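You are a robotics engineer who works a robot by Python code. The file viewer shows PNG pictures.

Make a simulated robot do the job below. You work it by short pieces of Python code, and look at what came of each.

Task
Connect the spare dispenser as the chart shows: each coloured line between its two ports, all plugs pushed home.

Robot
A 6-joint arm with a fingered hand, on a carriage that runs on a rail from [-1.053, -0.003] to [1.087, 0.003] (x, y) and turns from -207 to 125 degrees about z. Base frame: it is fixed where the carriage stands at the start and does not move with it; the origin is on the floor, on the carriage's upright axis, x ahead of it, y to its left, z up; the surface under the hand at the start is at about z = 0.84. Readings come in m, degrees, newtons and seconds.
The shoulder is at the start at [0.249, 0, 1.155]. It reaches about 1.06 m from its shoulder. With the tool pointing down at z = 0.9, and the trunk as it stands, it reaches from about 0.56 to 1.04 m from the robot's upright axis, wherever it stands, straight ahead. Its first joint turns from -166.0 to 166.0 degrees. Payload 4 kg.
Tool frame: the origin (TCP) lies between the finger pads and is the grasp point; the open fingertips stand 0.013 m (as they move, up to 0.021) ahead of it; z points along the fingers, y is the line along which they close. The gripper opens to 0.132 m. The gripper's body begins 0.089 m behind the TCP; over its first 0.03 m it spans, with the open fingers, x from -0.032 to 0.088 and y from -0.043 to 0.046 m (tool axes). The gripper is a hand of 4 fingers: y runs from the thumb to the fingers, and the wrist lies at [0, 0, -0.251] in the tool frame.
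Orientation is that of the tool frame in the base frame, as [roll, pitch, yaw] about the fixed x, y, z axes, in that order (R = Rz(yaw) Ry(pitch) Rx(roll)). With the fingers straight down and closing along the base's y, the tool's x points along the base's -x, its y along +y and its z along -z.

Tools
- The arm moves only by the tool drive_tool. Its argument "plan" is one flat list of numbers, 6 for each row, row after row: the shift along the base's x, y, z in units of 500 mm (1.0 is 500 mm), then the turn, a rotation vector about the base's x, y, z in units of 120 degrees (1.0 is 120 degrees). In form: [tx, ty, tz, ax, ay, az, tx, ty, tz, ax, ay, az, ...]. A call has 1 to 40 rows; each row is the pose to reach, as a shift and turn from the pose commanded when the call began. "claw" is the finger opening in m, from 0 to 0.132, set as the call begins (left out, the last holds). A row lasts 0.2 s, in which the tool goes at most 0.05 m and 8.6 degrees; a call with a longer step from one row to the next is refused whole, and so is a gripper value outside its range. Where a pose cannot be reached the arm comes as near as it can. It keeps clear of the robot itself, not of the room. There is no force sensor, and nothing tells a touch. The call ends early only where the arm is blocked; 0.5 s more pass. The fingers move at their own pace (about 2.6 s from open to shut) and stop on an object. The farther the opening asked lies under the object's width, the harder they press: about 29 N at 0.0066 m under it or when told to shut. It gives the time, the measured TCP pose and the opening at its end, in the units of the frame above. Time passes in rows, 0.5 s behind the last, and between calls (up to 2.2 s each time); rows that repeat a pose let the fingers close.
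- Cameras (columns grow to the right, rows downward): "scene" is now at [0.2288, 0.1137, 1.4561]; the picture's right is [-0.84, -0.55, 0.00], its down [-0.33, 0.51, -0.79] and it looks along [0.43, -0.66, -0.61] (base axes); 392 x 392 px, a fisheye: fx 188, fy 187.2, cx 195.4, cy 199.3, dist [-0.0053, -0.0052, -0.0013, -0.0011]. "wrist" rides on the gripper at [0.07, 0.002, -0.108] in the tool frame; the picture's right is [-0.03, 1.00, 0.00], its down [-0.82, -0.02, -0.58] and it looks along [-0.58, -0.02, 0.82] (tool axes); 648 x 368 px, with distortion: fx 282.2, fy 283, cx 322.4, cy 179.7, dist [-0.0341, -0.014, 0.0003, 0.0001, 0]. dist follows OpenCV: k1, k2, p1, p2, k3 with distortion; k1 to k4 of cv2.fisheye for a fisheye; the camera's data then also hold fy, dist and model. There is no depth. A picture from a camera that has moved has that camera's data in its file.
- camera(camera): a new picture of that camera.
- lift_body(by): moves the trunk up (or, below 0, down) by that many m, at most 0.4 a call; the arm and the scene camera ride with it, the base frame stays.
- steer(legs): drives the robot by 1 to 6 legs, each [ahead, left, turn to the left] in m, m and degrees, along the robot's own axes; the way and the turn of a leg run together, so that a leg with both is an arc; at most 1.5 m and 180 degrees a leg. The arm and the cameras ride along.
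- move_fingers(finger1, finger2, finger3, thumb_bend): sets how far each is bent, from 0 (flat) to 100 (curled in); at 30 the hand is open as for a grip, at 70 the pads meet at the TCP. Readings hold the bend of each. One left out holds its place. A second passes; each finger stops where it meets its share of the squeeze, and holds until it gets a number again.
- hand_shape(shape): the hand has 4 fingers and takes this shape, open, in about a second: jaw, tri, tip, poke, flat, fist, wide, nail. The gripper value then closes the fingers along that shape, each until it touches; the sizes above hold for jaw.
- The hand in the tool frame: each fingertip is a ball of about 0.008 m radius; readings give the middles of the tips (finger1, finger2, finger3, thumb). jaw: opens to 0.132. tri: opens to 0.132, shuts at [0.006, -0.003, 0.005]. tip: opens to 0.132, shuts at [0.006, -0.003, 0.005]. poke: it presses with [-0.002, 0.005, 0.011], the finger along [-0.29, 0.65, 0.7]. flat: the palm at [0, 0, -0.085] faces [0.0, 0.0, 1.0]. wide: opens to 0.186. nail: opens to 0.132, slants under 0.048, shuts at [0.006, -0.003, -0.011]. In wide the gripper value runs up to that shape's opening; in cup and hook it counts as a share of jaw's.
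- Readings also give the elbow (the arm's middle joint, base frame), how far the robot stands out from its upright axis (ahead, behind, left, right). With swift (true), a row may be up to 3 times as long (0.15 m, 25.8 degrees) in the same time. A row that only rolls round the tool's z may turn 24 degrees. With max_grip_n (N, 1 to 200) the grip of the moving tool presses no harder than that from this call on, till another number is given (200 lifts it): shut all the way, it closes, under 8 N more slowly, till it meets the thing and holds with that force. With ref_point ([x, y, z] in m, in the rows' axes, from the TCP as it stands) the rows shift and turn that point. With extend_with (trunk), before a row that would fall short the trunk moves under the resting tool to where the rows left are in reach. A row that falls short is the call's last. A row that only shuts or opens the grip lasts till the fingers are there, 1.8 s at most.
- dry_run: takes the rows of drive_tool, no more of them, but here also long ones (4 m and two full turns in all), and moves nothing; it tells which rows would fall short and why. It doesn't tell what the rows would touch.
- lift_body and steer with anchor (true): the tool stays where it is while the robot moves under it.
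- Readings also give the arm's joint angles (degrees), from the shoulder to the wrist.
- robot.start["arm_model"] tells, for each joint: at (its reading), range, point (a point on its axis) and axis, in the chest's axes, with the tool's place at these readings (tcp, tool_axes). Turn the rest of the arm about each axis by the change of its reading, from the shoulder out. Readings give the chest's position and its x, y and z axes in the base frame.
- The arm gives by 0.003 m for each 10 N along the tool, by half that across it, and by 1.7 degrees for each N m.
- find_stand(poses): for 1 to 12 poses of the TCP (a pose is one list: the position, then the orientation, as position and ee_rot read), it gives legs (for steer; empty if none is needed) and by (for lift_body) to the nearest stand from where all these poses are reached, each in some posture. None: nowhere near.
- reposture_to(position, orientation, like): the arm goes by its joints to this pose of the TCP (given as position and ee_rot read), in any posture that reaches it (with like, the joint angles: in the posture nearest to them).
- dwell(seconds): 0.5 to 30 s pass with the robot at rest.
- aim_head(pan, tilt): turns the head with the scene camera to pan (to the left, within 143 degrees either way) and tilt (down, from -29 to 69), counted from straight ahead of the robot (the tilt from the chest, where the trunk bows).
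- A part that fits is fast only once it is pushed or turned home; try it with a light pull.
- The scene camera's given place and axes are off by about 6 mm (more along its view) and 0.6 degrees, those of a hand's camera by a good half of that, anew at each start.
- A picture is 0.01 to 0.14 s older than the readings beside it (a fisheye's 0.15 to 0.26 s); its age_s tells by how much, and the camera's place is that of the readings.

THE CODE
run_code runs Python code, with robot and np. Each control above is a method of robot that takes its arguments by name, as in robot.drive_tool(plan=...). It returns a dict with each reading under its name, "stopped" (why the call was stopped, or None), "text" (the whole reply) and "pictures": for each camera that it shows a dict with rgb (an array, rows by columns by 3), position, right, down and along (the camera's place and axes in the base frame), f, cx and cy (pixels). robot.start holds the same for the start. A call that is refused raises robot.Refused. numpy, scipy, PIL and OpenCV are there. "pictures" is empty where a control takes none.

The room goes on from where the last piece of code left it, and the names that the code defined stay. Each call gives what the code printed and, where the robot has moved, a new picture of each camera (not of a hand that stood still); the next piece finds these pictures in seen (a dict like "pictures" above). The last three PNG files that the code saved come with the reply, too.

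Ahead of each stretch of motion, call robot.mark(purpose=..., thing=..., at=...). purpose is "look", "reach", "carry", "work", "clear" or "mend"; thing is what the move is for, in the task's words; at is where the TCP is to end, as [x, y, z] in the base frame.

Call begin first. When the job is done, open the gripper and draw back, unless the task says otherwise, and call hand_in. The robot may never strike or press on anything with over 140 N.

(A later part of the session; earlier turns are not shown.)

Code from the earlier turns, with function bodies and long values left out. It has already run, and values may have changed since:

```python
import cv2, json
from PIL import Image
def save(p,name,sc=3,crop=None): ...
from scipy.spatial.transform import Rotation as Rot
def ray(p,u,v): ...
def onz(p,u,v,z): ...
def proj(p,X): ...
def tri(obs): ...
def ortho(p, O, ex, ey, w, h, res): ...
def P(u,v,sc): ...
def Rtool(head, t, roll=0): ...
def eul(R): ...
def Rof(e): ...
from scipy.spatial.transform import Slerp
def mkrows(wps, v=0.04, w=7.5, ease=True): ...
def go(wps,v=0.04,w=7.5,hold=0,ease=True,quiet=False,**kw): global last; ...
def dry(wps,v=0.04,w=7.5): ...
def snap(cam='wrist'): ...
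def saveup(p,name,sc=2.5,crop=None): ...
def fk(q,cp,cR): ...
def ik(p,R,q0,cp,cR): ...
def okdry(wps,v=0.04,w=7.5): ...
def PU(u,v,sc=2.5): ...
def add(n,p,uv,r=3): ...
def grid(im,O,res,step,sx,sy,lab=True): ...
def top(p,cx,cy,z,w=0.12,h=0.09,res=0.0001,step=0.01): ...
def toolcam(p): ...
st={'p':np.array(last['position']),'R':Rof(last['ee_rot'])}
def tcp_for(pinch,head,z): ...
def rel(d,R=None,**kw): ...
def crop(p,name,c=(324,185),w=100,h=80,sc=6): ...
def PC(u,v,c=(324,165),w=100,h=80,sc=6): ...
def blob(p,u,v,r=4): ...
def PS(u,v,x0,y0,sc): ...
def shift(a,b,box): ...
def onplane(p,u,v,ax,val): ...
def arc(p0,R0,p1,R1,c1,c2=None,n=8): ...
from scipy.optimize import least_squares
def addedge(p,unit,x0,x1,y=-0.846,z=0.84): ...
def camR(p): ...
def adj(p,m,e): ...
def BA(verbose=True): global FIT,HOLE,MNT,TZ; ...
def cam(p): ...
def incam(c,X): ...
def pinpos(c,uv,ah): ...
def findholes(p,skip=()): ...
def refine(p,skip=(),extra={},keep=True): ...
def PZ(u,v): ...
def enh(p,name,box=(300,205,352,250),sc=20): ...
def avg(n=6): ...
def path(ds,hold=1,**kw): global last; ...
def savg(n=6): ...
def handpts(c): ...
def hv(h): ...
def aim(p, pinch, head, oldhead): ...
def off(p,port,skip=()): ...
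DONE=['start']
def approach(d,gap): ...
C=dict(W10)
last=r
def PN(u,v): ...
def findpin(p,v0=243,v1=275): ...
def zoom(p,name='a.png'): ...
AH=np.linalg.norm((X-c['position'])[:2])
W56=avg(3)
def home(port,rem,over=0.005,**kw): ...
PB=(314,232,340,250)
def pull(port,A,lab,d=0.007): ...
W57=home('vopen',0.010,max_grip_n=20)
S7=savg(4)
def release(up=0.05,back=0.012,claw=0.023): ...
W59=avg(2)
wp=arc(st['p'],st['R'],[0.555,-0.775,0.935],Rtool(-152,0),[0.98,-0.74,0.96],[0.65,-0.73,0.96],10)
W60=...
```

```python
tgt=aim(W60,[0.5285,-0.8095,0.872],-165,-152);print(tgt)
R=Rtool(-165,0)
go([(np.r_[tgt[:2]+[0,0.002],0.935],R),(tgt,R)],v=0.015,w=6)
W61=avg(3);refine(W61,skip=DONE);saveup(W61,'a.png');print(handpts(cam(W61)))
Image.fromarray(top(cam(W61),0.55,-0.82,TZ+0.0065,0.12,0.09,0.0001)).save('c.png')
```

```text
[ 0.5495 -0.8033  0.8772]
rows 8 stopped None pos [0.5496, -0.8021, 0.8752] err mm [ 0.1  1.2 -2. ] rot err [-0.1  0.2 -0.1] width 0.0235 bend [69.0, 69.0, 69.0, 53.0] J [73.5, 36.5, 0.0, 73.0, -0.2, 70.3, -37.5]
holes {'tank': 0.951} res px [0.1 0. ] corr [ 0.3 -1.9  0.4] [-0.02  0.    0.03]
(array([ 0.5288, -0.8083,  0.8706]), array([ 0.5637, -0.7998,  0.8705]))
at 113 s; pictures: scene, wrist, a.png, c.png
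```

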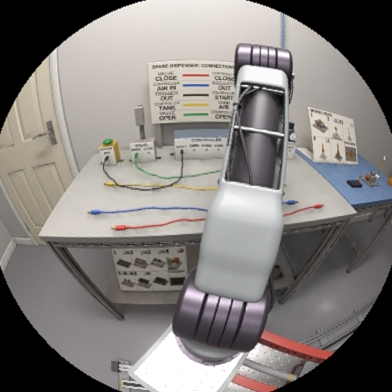

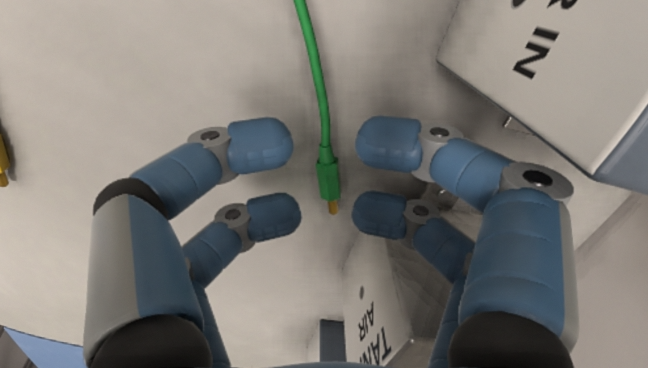

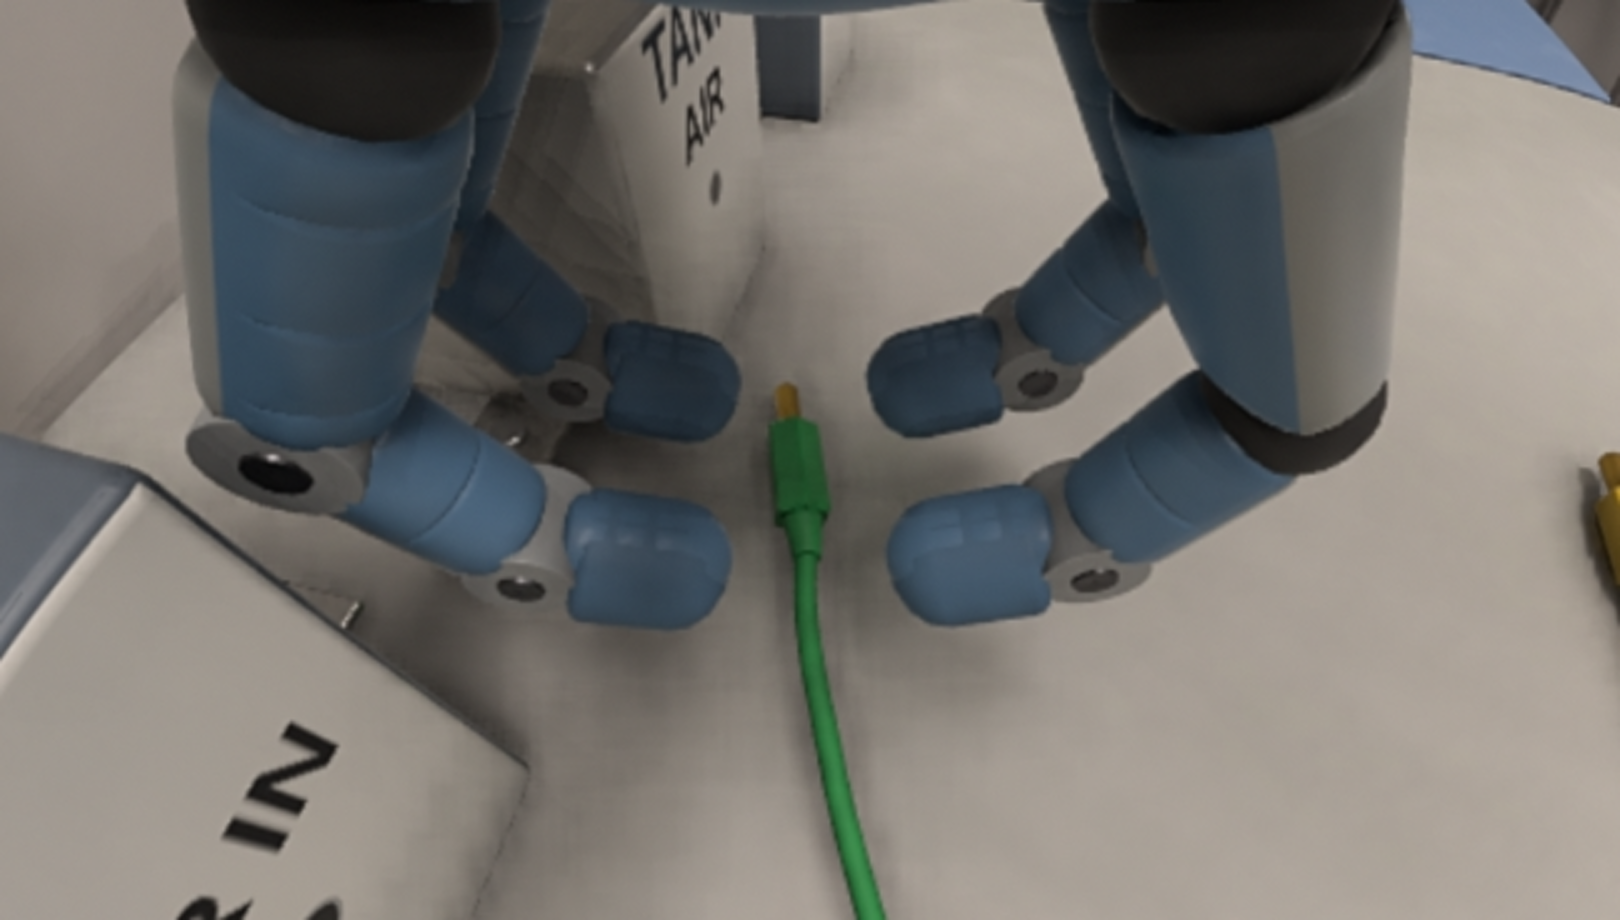

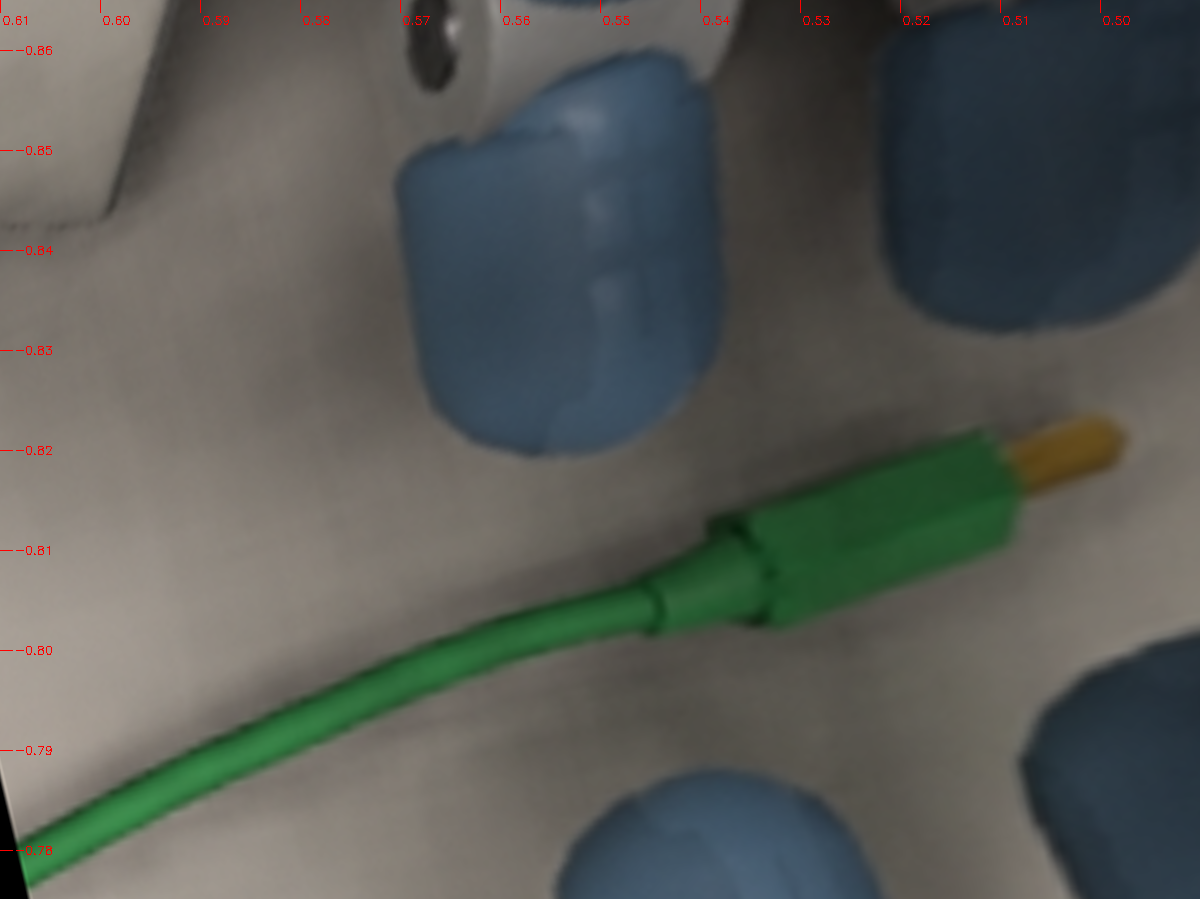

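```python
def grab(dxy,dz=None,R=None):
    global GA,GB,AH
    dz=0.8386-st['p'][2] if dz is None else dz
    p1=st['p']+[dxy[0],dxy[1],dz];R=st['R'] if R is None else R
    go([(p1+[0,0,-dz*0.5],R),(p1,R)],v=0.011,w=5)
    GA=avg(2);crop(GA,'a.png',(324,185));print(handpts(cam(GA)))
    rel([0,0,0.0],hold=4,claw=0.0,max_grip_n=5)
    snap();GB=avg(2);refine(GB,skip=DONE,keep=False);print(handpts(cam(GB)),last['fingertips']);crop(GB,'b.png',(324,185))
    c=cam(GB);uv,w=findpin(GB,240,280);X=onplane(c,*uv,2,TZ+0.0065);AH=np.linalg.norm((X-c['position'])[:2]);print('pin',uv,w,'AH',AH)
grab([-0.001,-0.0018])
robot.mark(purpose="carry",thing="green plug to controller OPEN",at=[0.786,-0.78,0.875])
path([[0,0.001,0.006],[0,0.005,0.014],[0,0.014,0.022],[0,0.028,0.03]],hold=0)
W62=avg(2);crop(W62,'c.png',(324,185));print(findpin(W62))
```

```text
rows 6 stopped None pos [0.5472, -0.8057, 0.8379] err mm [-1.3 -0.6 -0.7] rot err [-0.1  0.2 -0.1] width 0.0238 bend [69.0, 69.0, 69.0, 53.0] J [73.6, 38.6, 0.0, 75.3, -0.2, 66.0, -37.6]
(array([ 0.5267, -0.8103,  0.8336]), array([ 0.5616, -0.8018,  0.8335]))
rows 5 stopped None pos [0.5475, -0.8052, 0.8382] err mm [-1.  -0.1 -0.4] rot err [-0.1  0.1 -0.1] width 0.0041 bend [74.0, 72.0, 72.0, 60.0] J [73.6, 38.6, 0.0, 75.1, -0.1, 66.1, -37.6]
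holes {} res px [] corr [0. 0. 0.] [0. 0. 0.]
(array([ 0.5277, -0.8106,  0.8329]), array([ 0.5626, -0.8021,  0.8329])) [[0.0178, 0.0069, -0.0089], [-0.0177, 0.0134, -0.0113], [-0.0181, -0.0131, -0.0117], [0.0183, -0.0103, -0.0094]]
pin (np.float64(330.97977657935286), np.float64(254.3)) 10.140625 AH 0.1168486506905126
stopped None cmd [ 0.5485 -0.7771  0.8686] pos [0.5479, -0.7771, 0.8652] rot [179.9, 0.3, 14.9] width 0.0037 bend [75.0, 73.0, 73.0, 60.0]
((np.float64(330.6645202020202), np.float64(254.675)), np.float64(9.66796875))
at 117 s; pictures: scene, wrist, a.png, b.png, c.png
```

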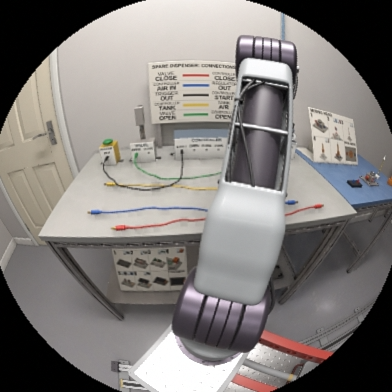

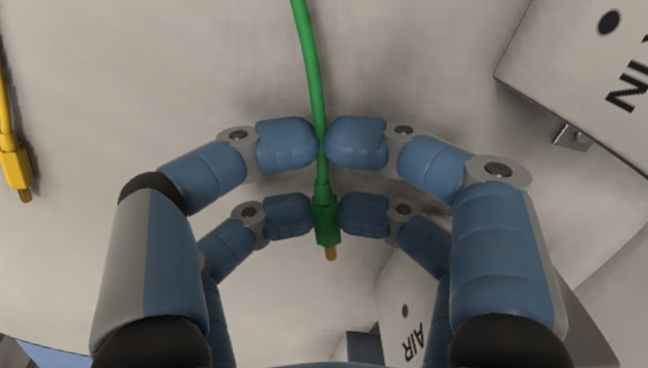

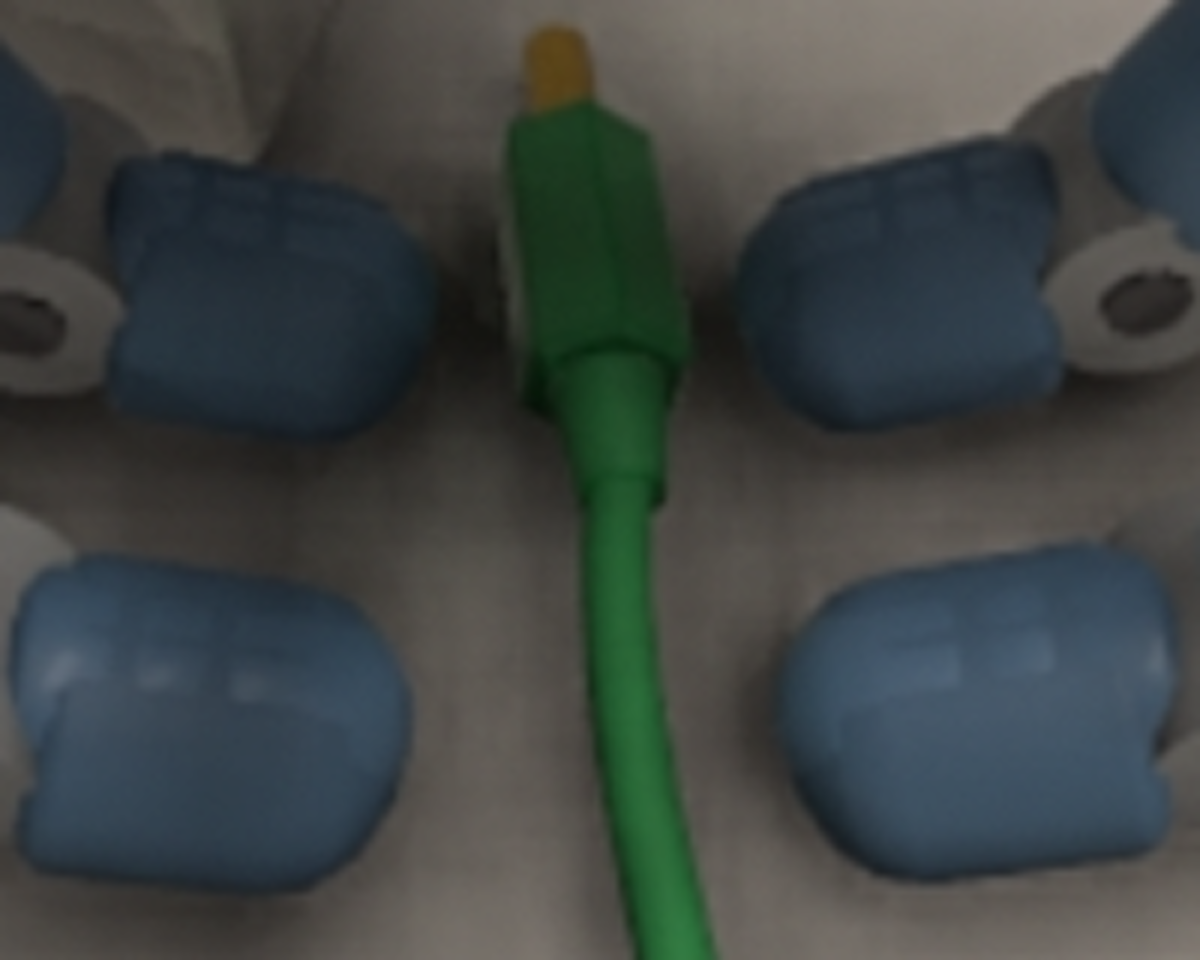

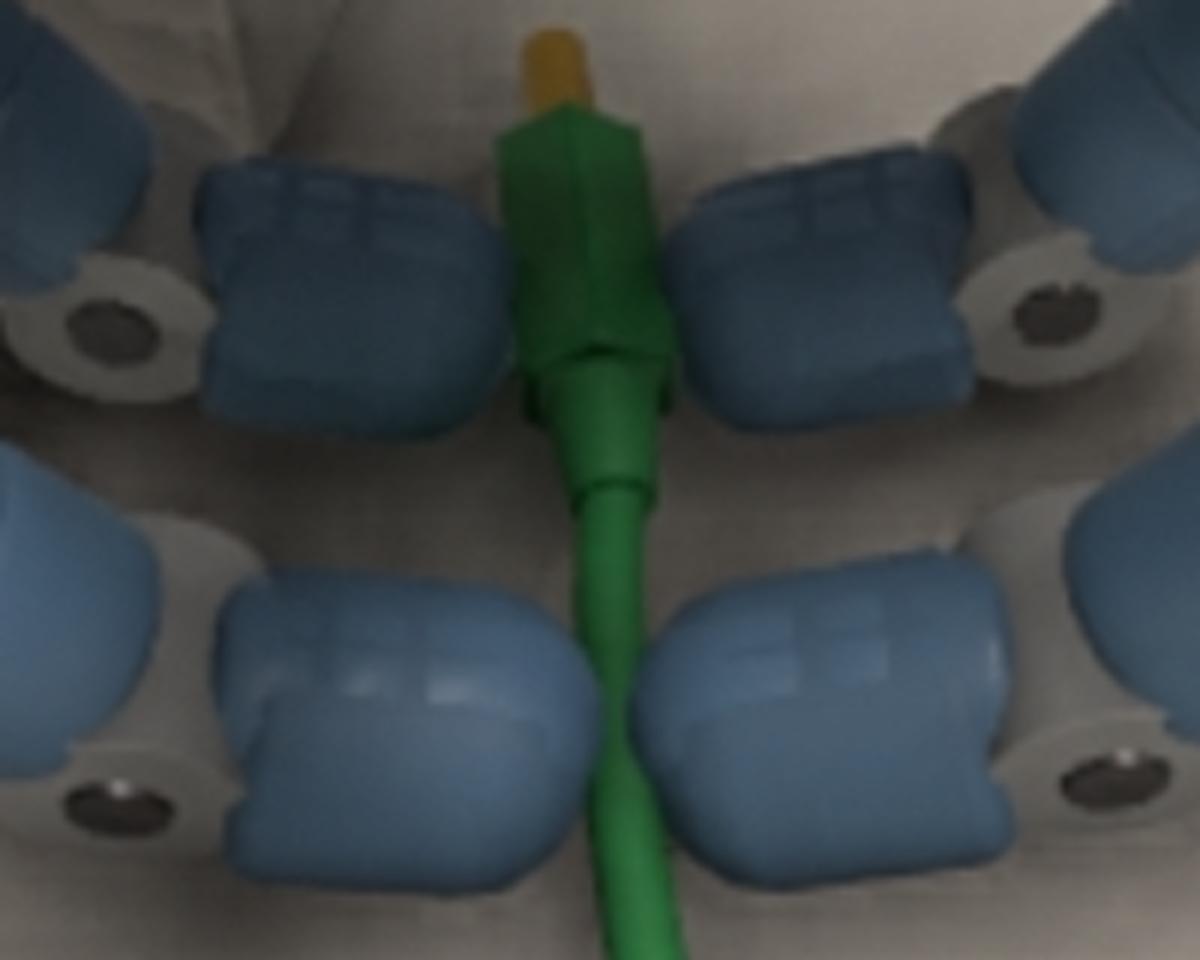

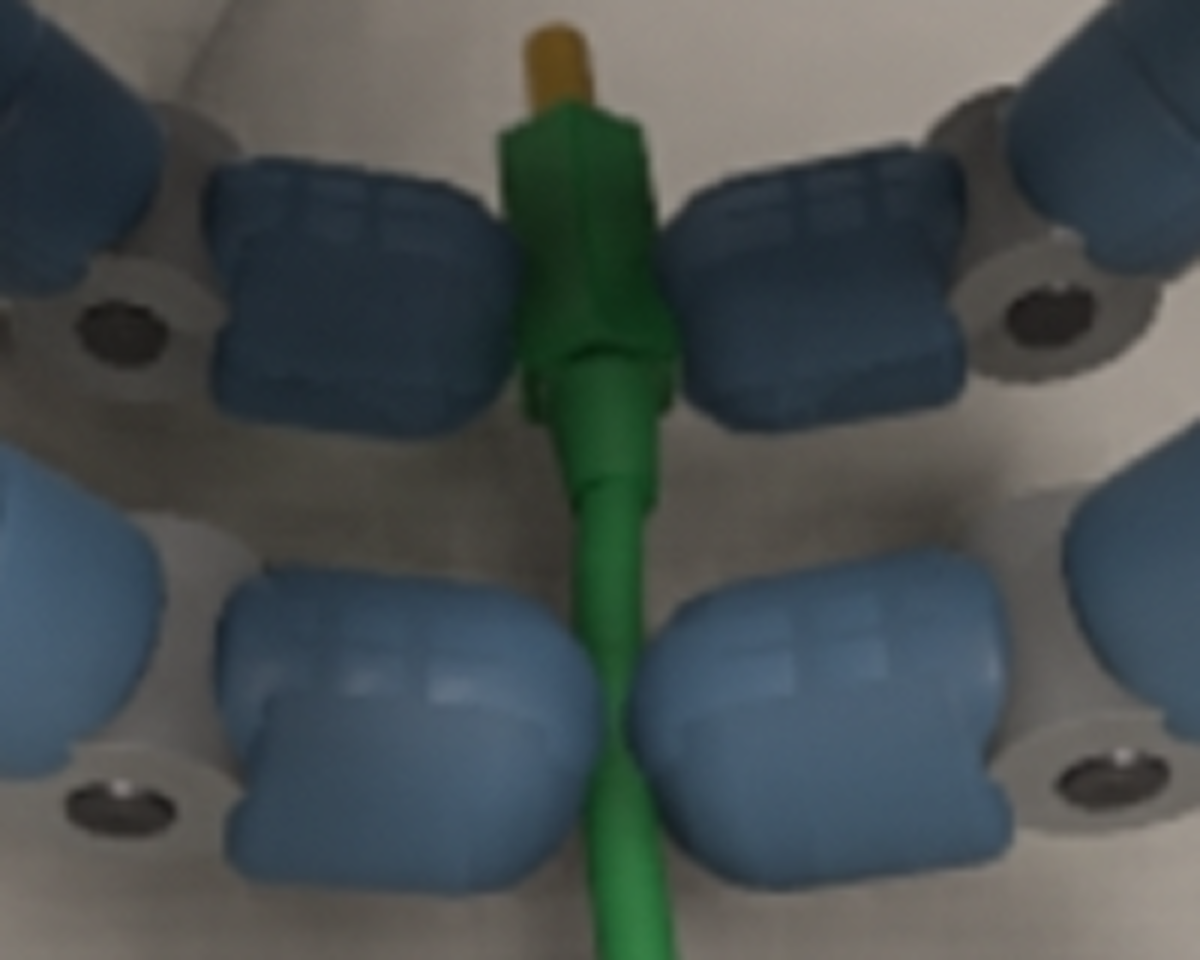

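```python
for nm,uv in [('closed L',PN(122,333)),('closed R',PN(1050,315)),('open L',PU(568,391)),('open R',PU(1037,382))]:
    print(nm,onplane(C,*uv,0,-0.009))
def arc2(p1,R1,c1,c2,n=10,t0=0.0,t1=0.87):
    p0,p1,c1,c2=map(np.array,(st['p'],p1,c1,c2));sl=Slerp([0,1],Rot.from_matrix([st['R'],R1]));out=[]
    for t in np.linspace(0,1,n+1)[1:]:
        out.append(((1-t)**3*p0+3*(1-t)**2*t*c1+3*(1-t)*t*t*c2+t**3*p1,sl([np.clip((t-t0)/(t1-t0),0,1)])[0].as_matrix()))
    return out
wp=arc2([0.7865,-0.765,0.875],Rtool(-92,0),[0.56,-0.62,0.93],[0.77,-0.58,0.93],12,0.05,0.6)
if okdry(wp,0.028):
    go(wp,v=0.028,hold=1,max_grip_n=14)
    W63=avg(3);refine(W63,skip=DONE);saveup(W63,'a.png');crop(W63,'b.png',(324,235));print(handpts(cam(W63))[0]-st['p'],last['fingertips'])
    PIN,w=findpin(W63);print(PIN,w);d=off(W63,'copen')
```

```text
closed L [-0.009   0.0338 -0.0182]
closed R [-0.009  -0.0314 -0.0183]
open L [-0.009   0.0405 -0.0196]
open R [-0.009  -0.0378 -0.0197]
rows 19 stopped None pos [0.7858, -0.7654, 0.8715] err mm [-0.7 -0.4 -3.5] rot err [-0.1  0.1 -0.2] width 0.0021 bend [75.0, 74.0, 73.0, 61.0] J [52.4, 24.9, 0.0, 93.1, -0.1, 61.8, -89.3]
holes {'copen': 0.985, 'cclose': 0.982, 'cair': 0.985} res px [-0.1  0.1  0.1 -0.1 -0.  -0. ] corr [-1.1 -0.1 -0.5] [ 0.01  0.   -0.03]
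[-0.0029 -0.0212 -0.0068] [[0.0182, 0.0072, -0.0112], [-0.0183, 0.0108, -0.0116], [-0.0179, -0.0121, -0.0116], [0.0193, -0.0086, -0.0105]]
(np.float64(329.95855211979773), np.float64(255.8)) 10.04296875
to go (x,y,z) mm [  1.1 -30.3   0.3] hole px [334.5245 290.1603] pin px (np.float64(329.95855211979773), np.float64(255.8))
at 121 s; pictures: scene, wrist, a.png, b.png
```

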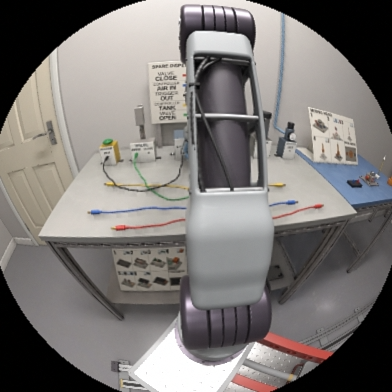

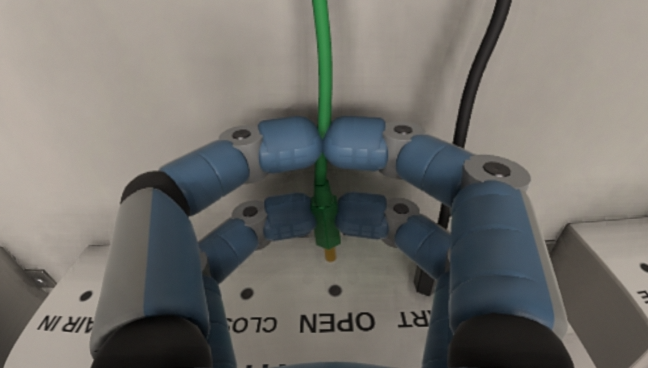

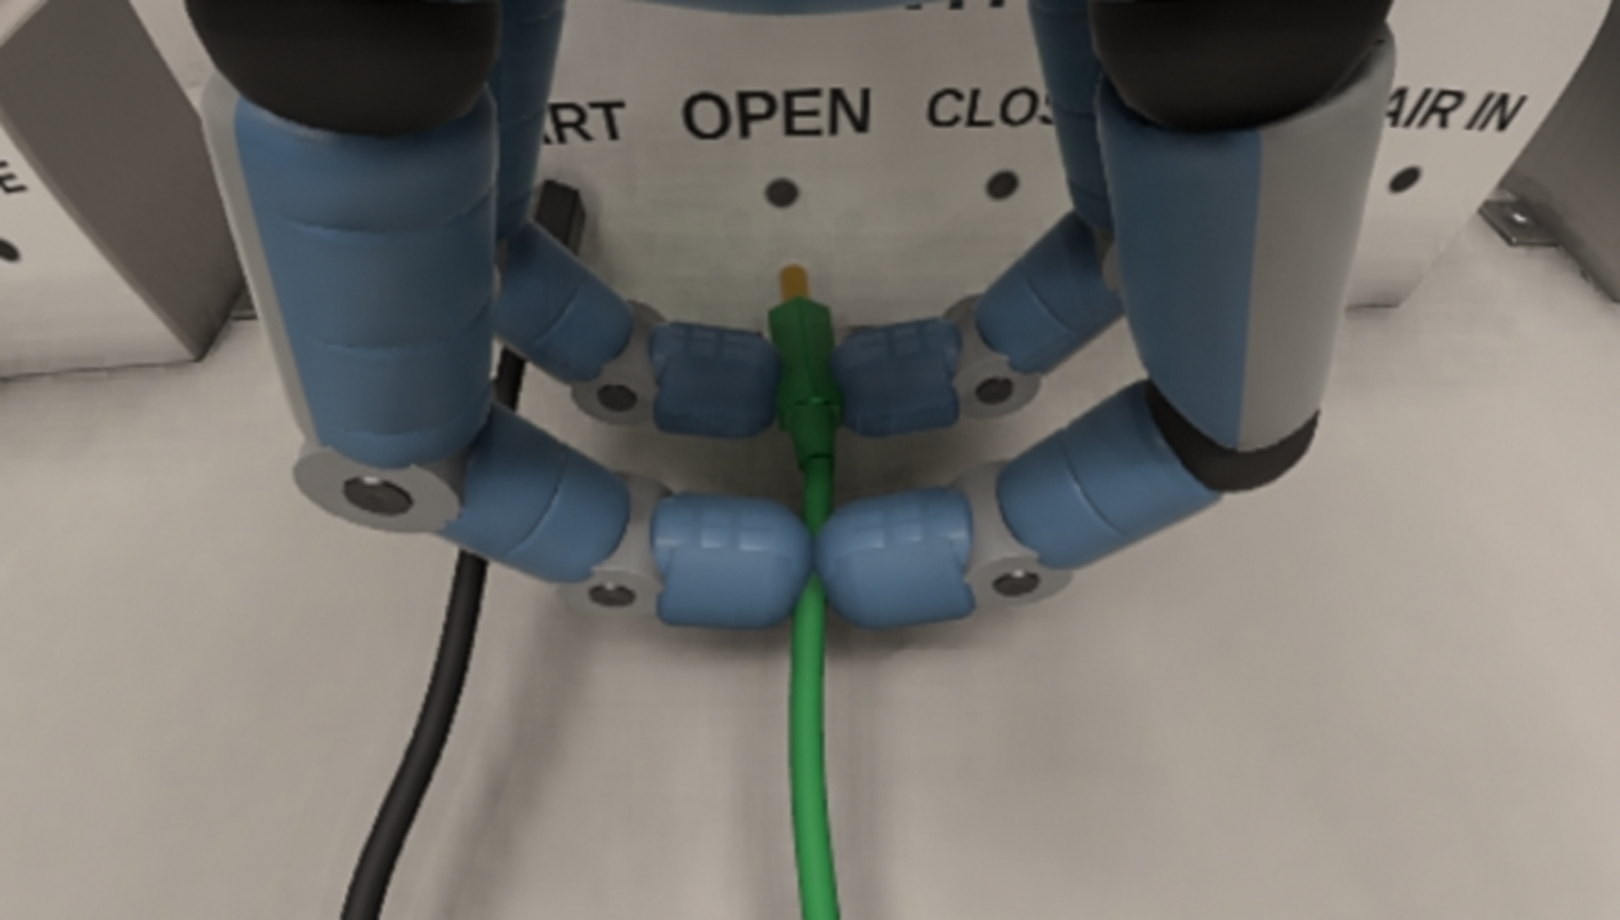

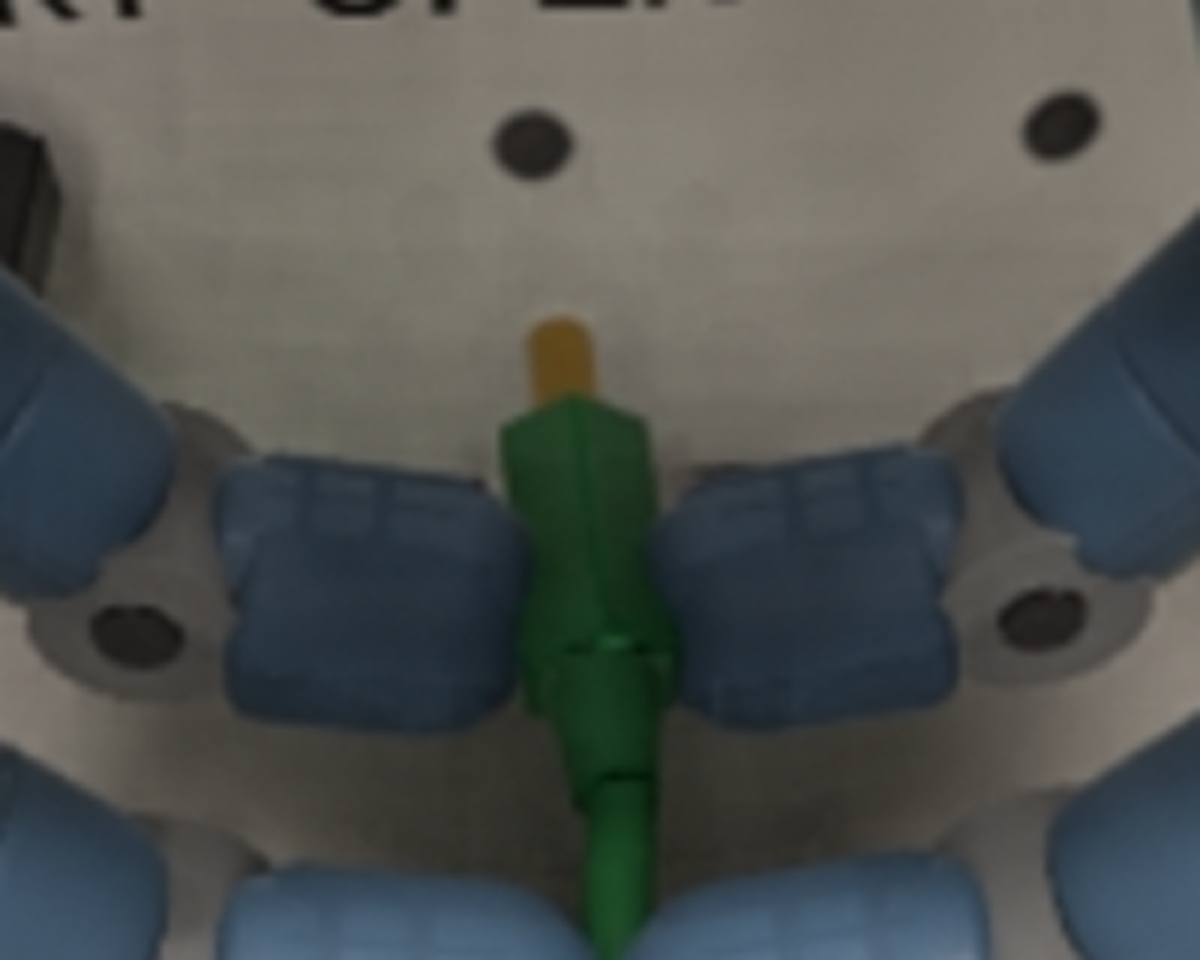

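```python
def plugyaw(p,a,b,c0=(324,235)):
    c=cam(p);Xp=pinpos(c,PIN,AH);A=onplane(c,*PC(*a,c0),2,Xp[2]+0.0068);B=onplane(c,*PC(*b,c0),2,Xp[2]+0.0068)
    return np.degrees(np.arctan2(*(A-B)[1::-1]))
print(plugyaw(W63,(573,395),(607,640)))
def approach(d,gap,h0,h1):
    R=Rtool(h1,0);D=d+[0,gap,0]+0.047*(hv(h0)[0]-hv(h1)[0])
    go([(st['p']+[D[0],D[1]*0.5,D[2]],R),(st['p']+D,R)],v=0.008,hold=1)
approach(d+[0,0,-0.0006],0.006,-92,-93)
W64=avg(3);refine(W64,skip=DONE);zoom(W64);print(findpin(W64),handpts(cam(W64))[0]-st['p']);d=off(W64,'copen')
```

```text
-87.7754580857021
rows 6 stopped None pos [0.787, -0.7901, 0.8734] err mm [-1.5 -0.8 -1.3] rot err [-0.2  0.2 -0. ] width 0.0021 bend [75.0, 74.0, 73.0, 61.0] J [52.2, 27.8, 0.0, 88.2, -0.1, 63.8, -88.3]
holes {'cair': 0.981} res px [-0. -0.] corr [-0.1  0.2 -0. ] [ 0.    0.   -0.01]
((np.float64(329.979052734375), np.float64(256.675)), np.float64(10.0)) [-0.002  -0.0195 -0.0045]
to go (x,y,z) mm [-1.4 -7.9 -1.8] hole px [328.2474 262.7652] pin px (np.float64(329.95855211979773), np.float64(255.8))
at 123 s; pictures: scene, wrist, a.png
```

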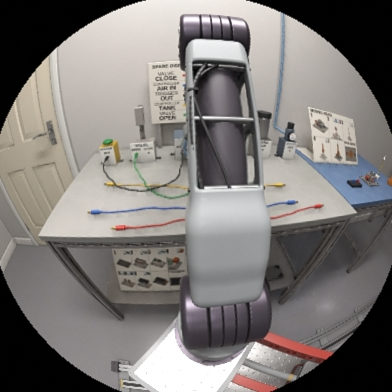

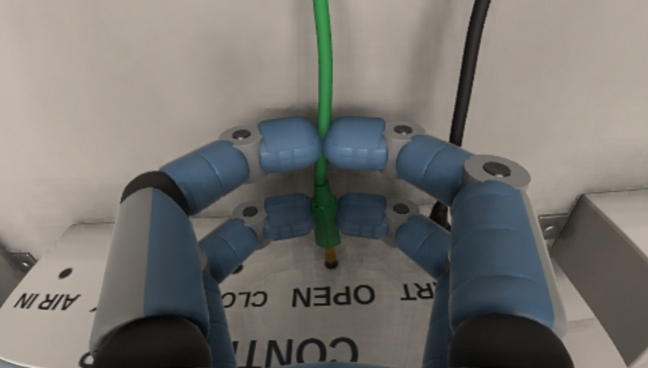

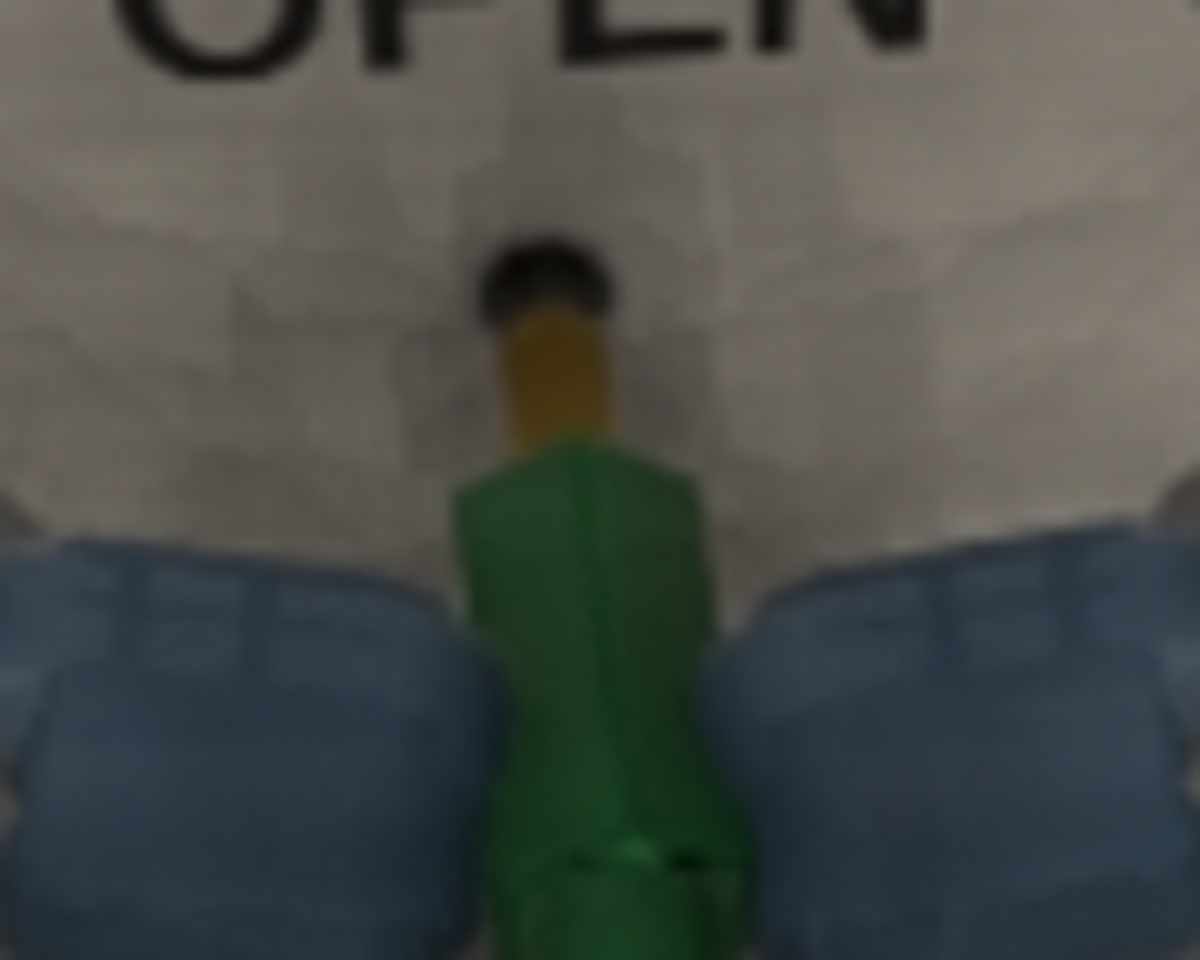

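```python
def PZ(u,v): return PC(u,v,(326,245),60,48,10)
refine(W64,skip=DONE+['copen'],extra={'copen':PZ(546,295)},keep=False);d=off(W64,'copen');print(handpts(cam(W64))[0]-st['p'])
# label-based check: face-on view of both pictures
def face(p,port,w=0.10,h=0.10):
    X=HOLE[port];return ortho(cam(p),X+[w/2,0,0.06],[-1,0,0],[0,0,-1],w,h,0.0002)
def facefit(p,ref,port,x0=-0.022,x1=0.022,z0=0.011,z1=0.05):
    # pose of p from the lettering seen in ref, on the face plane
    X=HOLE[port];res=0.0003
    a,b=np.meshgrid(np.arange(x0,x1,res),np.arange(z0,z1,res));Pts=X+np.stack([a.ravel(),0*a.ravel(),b.ravel()],1)
    def samp(q,c):
        uv=proj(c,Pts).astype(np.float32).reshape(a.shape+(2,));g=np.log(q['rgb'].astype(np.float32).mean(2)+8)
        g=cv2.GaussianBlur(g,(0,0),0.9)-cv2.GaussianBlur(g,(0,0),4)
        from scipy.ndimage import map_coordinates
        return map_coordinates(g,[uv[...,1],uv[...,0]],order=3,mode='nearest'),(uv[...,1]<352)
    A,m=samp(ref,cam(ref));c0=cam(p);m=m&samp(p,c0)[1];A=A[m]/A[m].std()
    def rs(e):
        c=dict(c0);c['position']=c0['position']+e;B=samp(p,c)[0][m];return A-B/B.std()
    f=least_squares(rs,np.zeros(3)+1e-6,x_scale=0.001,diff_step=None,jac=lambda e:np.stack([(rs(e+np.eye(3)[i]*1e-4)-rs(e-np.eye(3)[i]*1e-4))/2e-4 for i in range(3)],1),max_nfev=12)
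    return f.x,np.sqrt((f.fun**2).mean())
e,q=facefit(W64,W63,'copen',-0.035,0.022);print(e*1000,q,'to go',(d-e)*1000)
```

```text
holes {'cair': 0.981, 'copen': 1} res px [ 0.1  0.1 -0.1 -0.1] corr [-1.5 -0.7 -0.9] [0.01 0.02 0.02]
to go (x,y,z) mm [ 0.  -6.9 -0.9] hole px [330.752  262.8964] pin px (np.float64(329.95855211979773), np.float64(255.8))
[-0.0034 -0.0204 -0.0054]
[-0.0164 -0.0234 -0.2213] 0.1426986 to go [ 0.0343 -6.9076 -0.6934]
at 123 s; pictures: none, as the robot has not moved
```

```python
robot.mark(purpose="work",thing="green plug into controller OPEN",at=[0.788,-0.808,0.874])
path([[0,-0.0015,-0.0008],[0,-0.004,-0.0008],[0,-0.007,-0.0008],[0,-0.010,-0.0008]],hold=0)
W65=avg(3);refine(W65,skip=DONE+['copen'],keep=False);zoom(W65);d=off(W65,'copen');print(shift(W64,W65,(314,228,340,248)),st['p'][1]-cam(W65)['position'][1])
e,q=facefit(W65,W63,'copen',-0.035,0.022);print(e*1000,q,'to go',(d-e)*1000)
```

```text
stopped None cmd [ 0.7885 -0.7993  0.8739] pos [0.789, -0.7963, 0.8708] rot [-179.8, 0.1, 87.0] width 0.002 bend [75.0, 74.0, 73.0, 61.0]
holes {'cair': 0.981} res px [ 0. -0.] corr [ 0.7 -0.1 -1.3] [ 0.02 -0.04  0.01]
to go (x,y,z) mm [-0.9 -1.2  1.9] hole px [328.455  260.4319] pin px (np.float64(329.95855211979773), np.float64(255.8))
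[-0.9  -2.09  0.95] -0.07357612248974943
[-0.0276  0.08    0.1565] 0.14636412 to go [-0.8656 -1.3     1.7772]
at 124 s; pictures: scene, wrist, a.png
```

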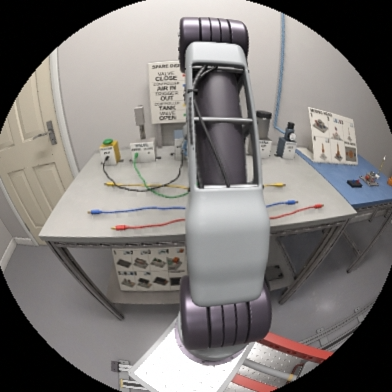

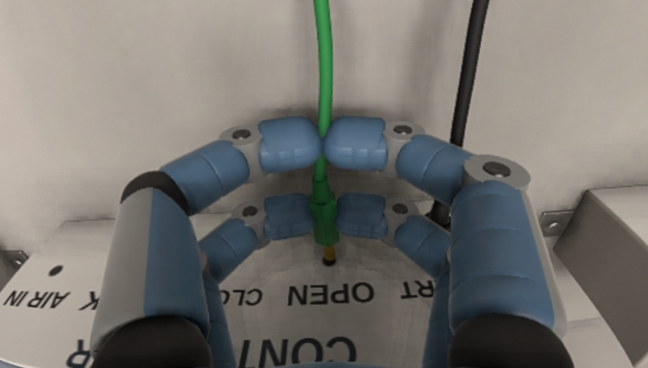

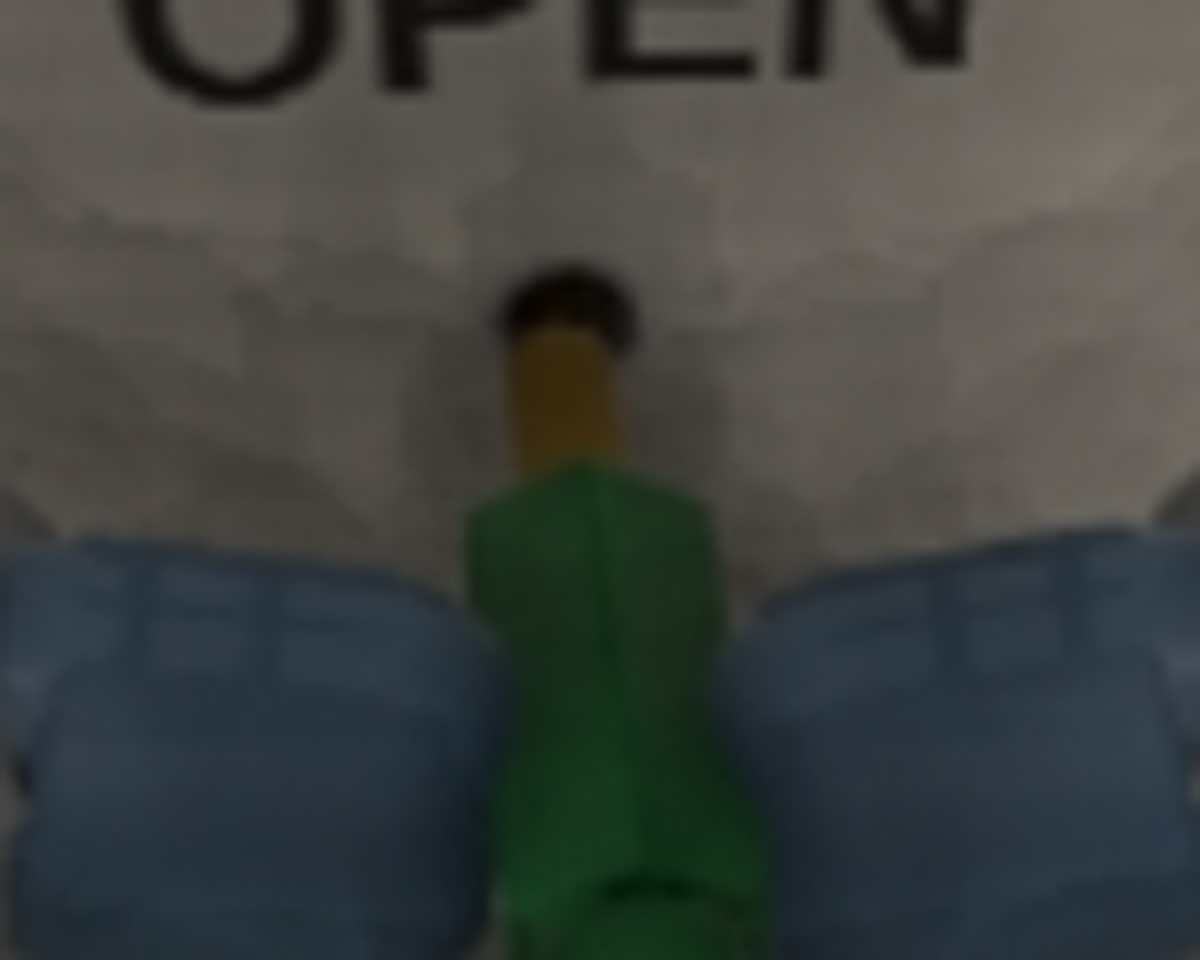

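```python
robot.mark(purpose="mend",thing="green plug: line up with controller OPEN again",at=[0.788,-0.794,0.8755])
path([[0,0.004,0.0004],[-0.0006,0.0058,0.0018]],hold=1)
def check(port,ref,name='a.png',x0=-0.03,x1=0.022):
    global PIN,WL
    p=avg(3);refine(p,skip=DONE+[port],keep=False);zoom(p,name)
    e,q=facefit(p,ref,port,x0,x1);c=cam(p);c['position']=c['position']+e
    e2,q=facefit(p,ref,port,x0,x1);c['position']=c['position']+e2
    print('face fit',np.round((e+e2)*1000,1),round(q,2),'pin now',np.round(findpin(p)[0],1),'plug shift',shift(ref,p,(314,228,340,246)));WL=p
    return off(p,port)
d=check('copen',W63)
```

```text
stopped None cmd [ 0.7879 -0.7935  0.8757] pos [0.788, -0.7942, 0.8719] rot [-179.8, 0.3, 87.0] width 0.002 bend [75.0, 74.0, 73.0, 61.0]
holes {'cair': 0.981} res px [-0. -0.] corr [-0.2  0.6 -0.5] [ 0.02 -0.01 -0.02]
face fit [-1.4 -0.9 -0.8] 0.15 pin now [330.1 258. ] plug shift [-0.57 -0.72  0.97]
to go (x,y,z) mm [ 0.9 -3.3 -0.1] hole px [332.1328 259.7537] pin px (np.float64(329.95855211979773), np.float64(255.8))
at 125 s; pictures: scene, wrist, a.png
```

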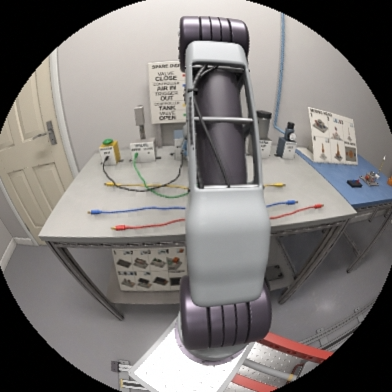

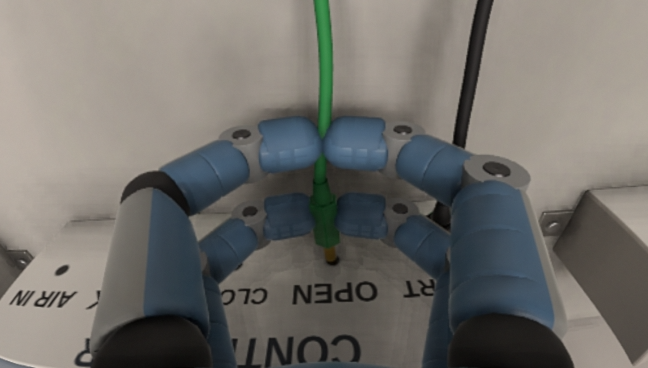

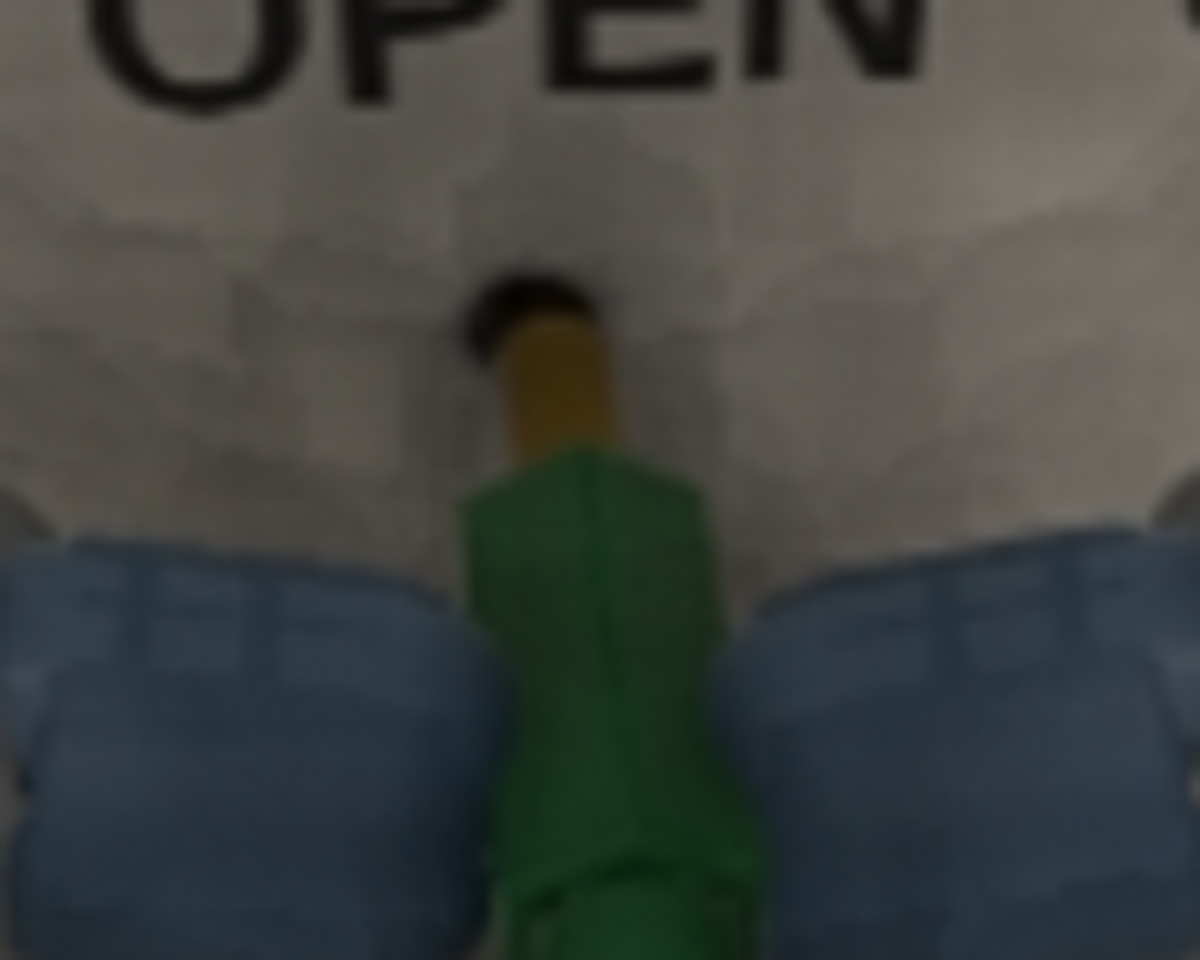

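```python
robot.mark(purpose="work",thing="green plug into controller OPEN",at=[0.788,-0.808,0.8755])
path([[0.0009,-0.0005,0],[0.0009,-0.003,0],[0.0009,-0.0065,0]],hold=0)
d=check('copen',W63);W66=WL
```

```text
stopped None cmd [ 0.7888 -0.8     0.8757] pos [0.7878, -0.7995, 0.8723] rot [-179.8, 0.2, 87.0] width 0.0016 bend [75.0, 74.0, 73.0, 61.0]
holes {'cair': 0.981} res px [-0. -0.] corr [-0.1  0.4 -0.3] [ 0.01 -0.01 -0.01]
face fit [-0.7 -0.4 -0.4] 0.16 pin now [329.1 252.7] plug shift [-1.02 -0.11  0.95]
to go (x,y,z) mm [-0.3  2.3  0.2] hole px [329.1138 253.1678] pin px (np.float64(329.95855211979773), np.float64(255.8))
at 126 s; pictures: scene, wrist, a.png
```

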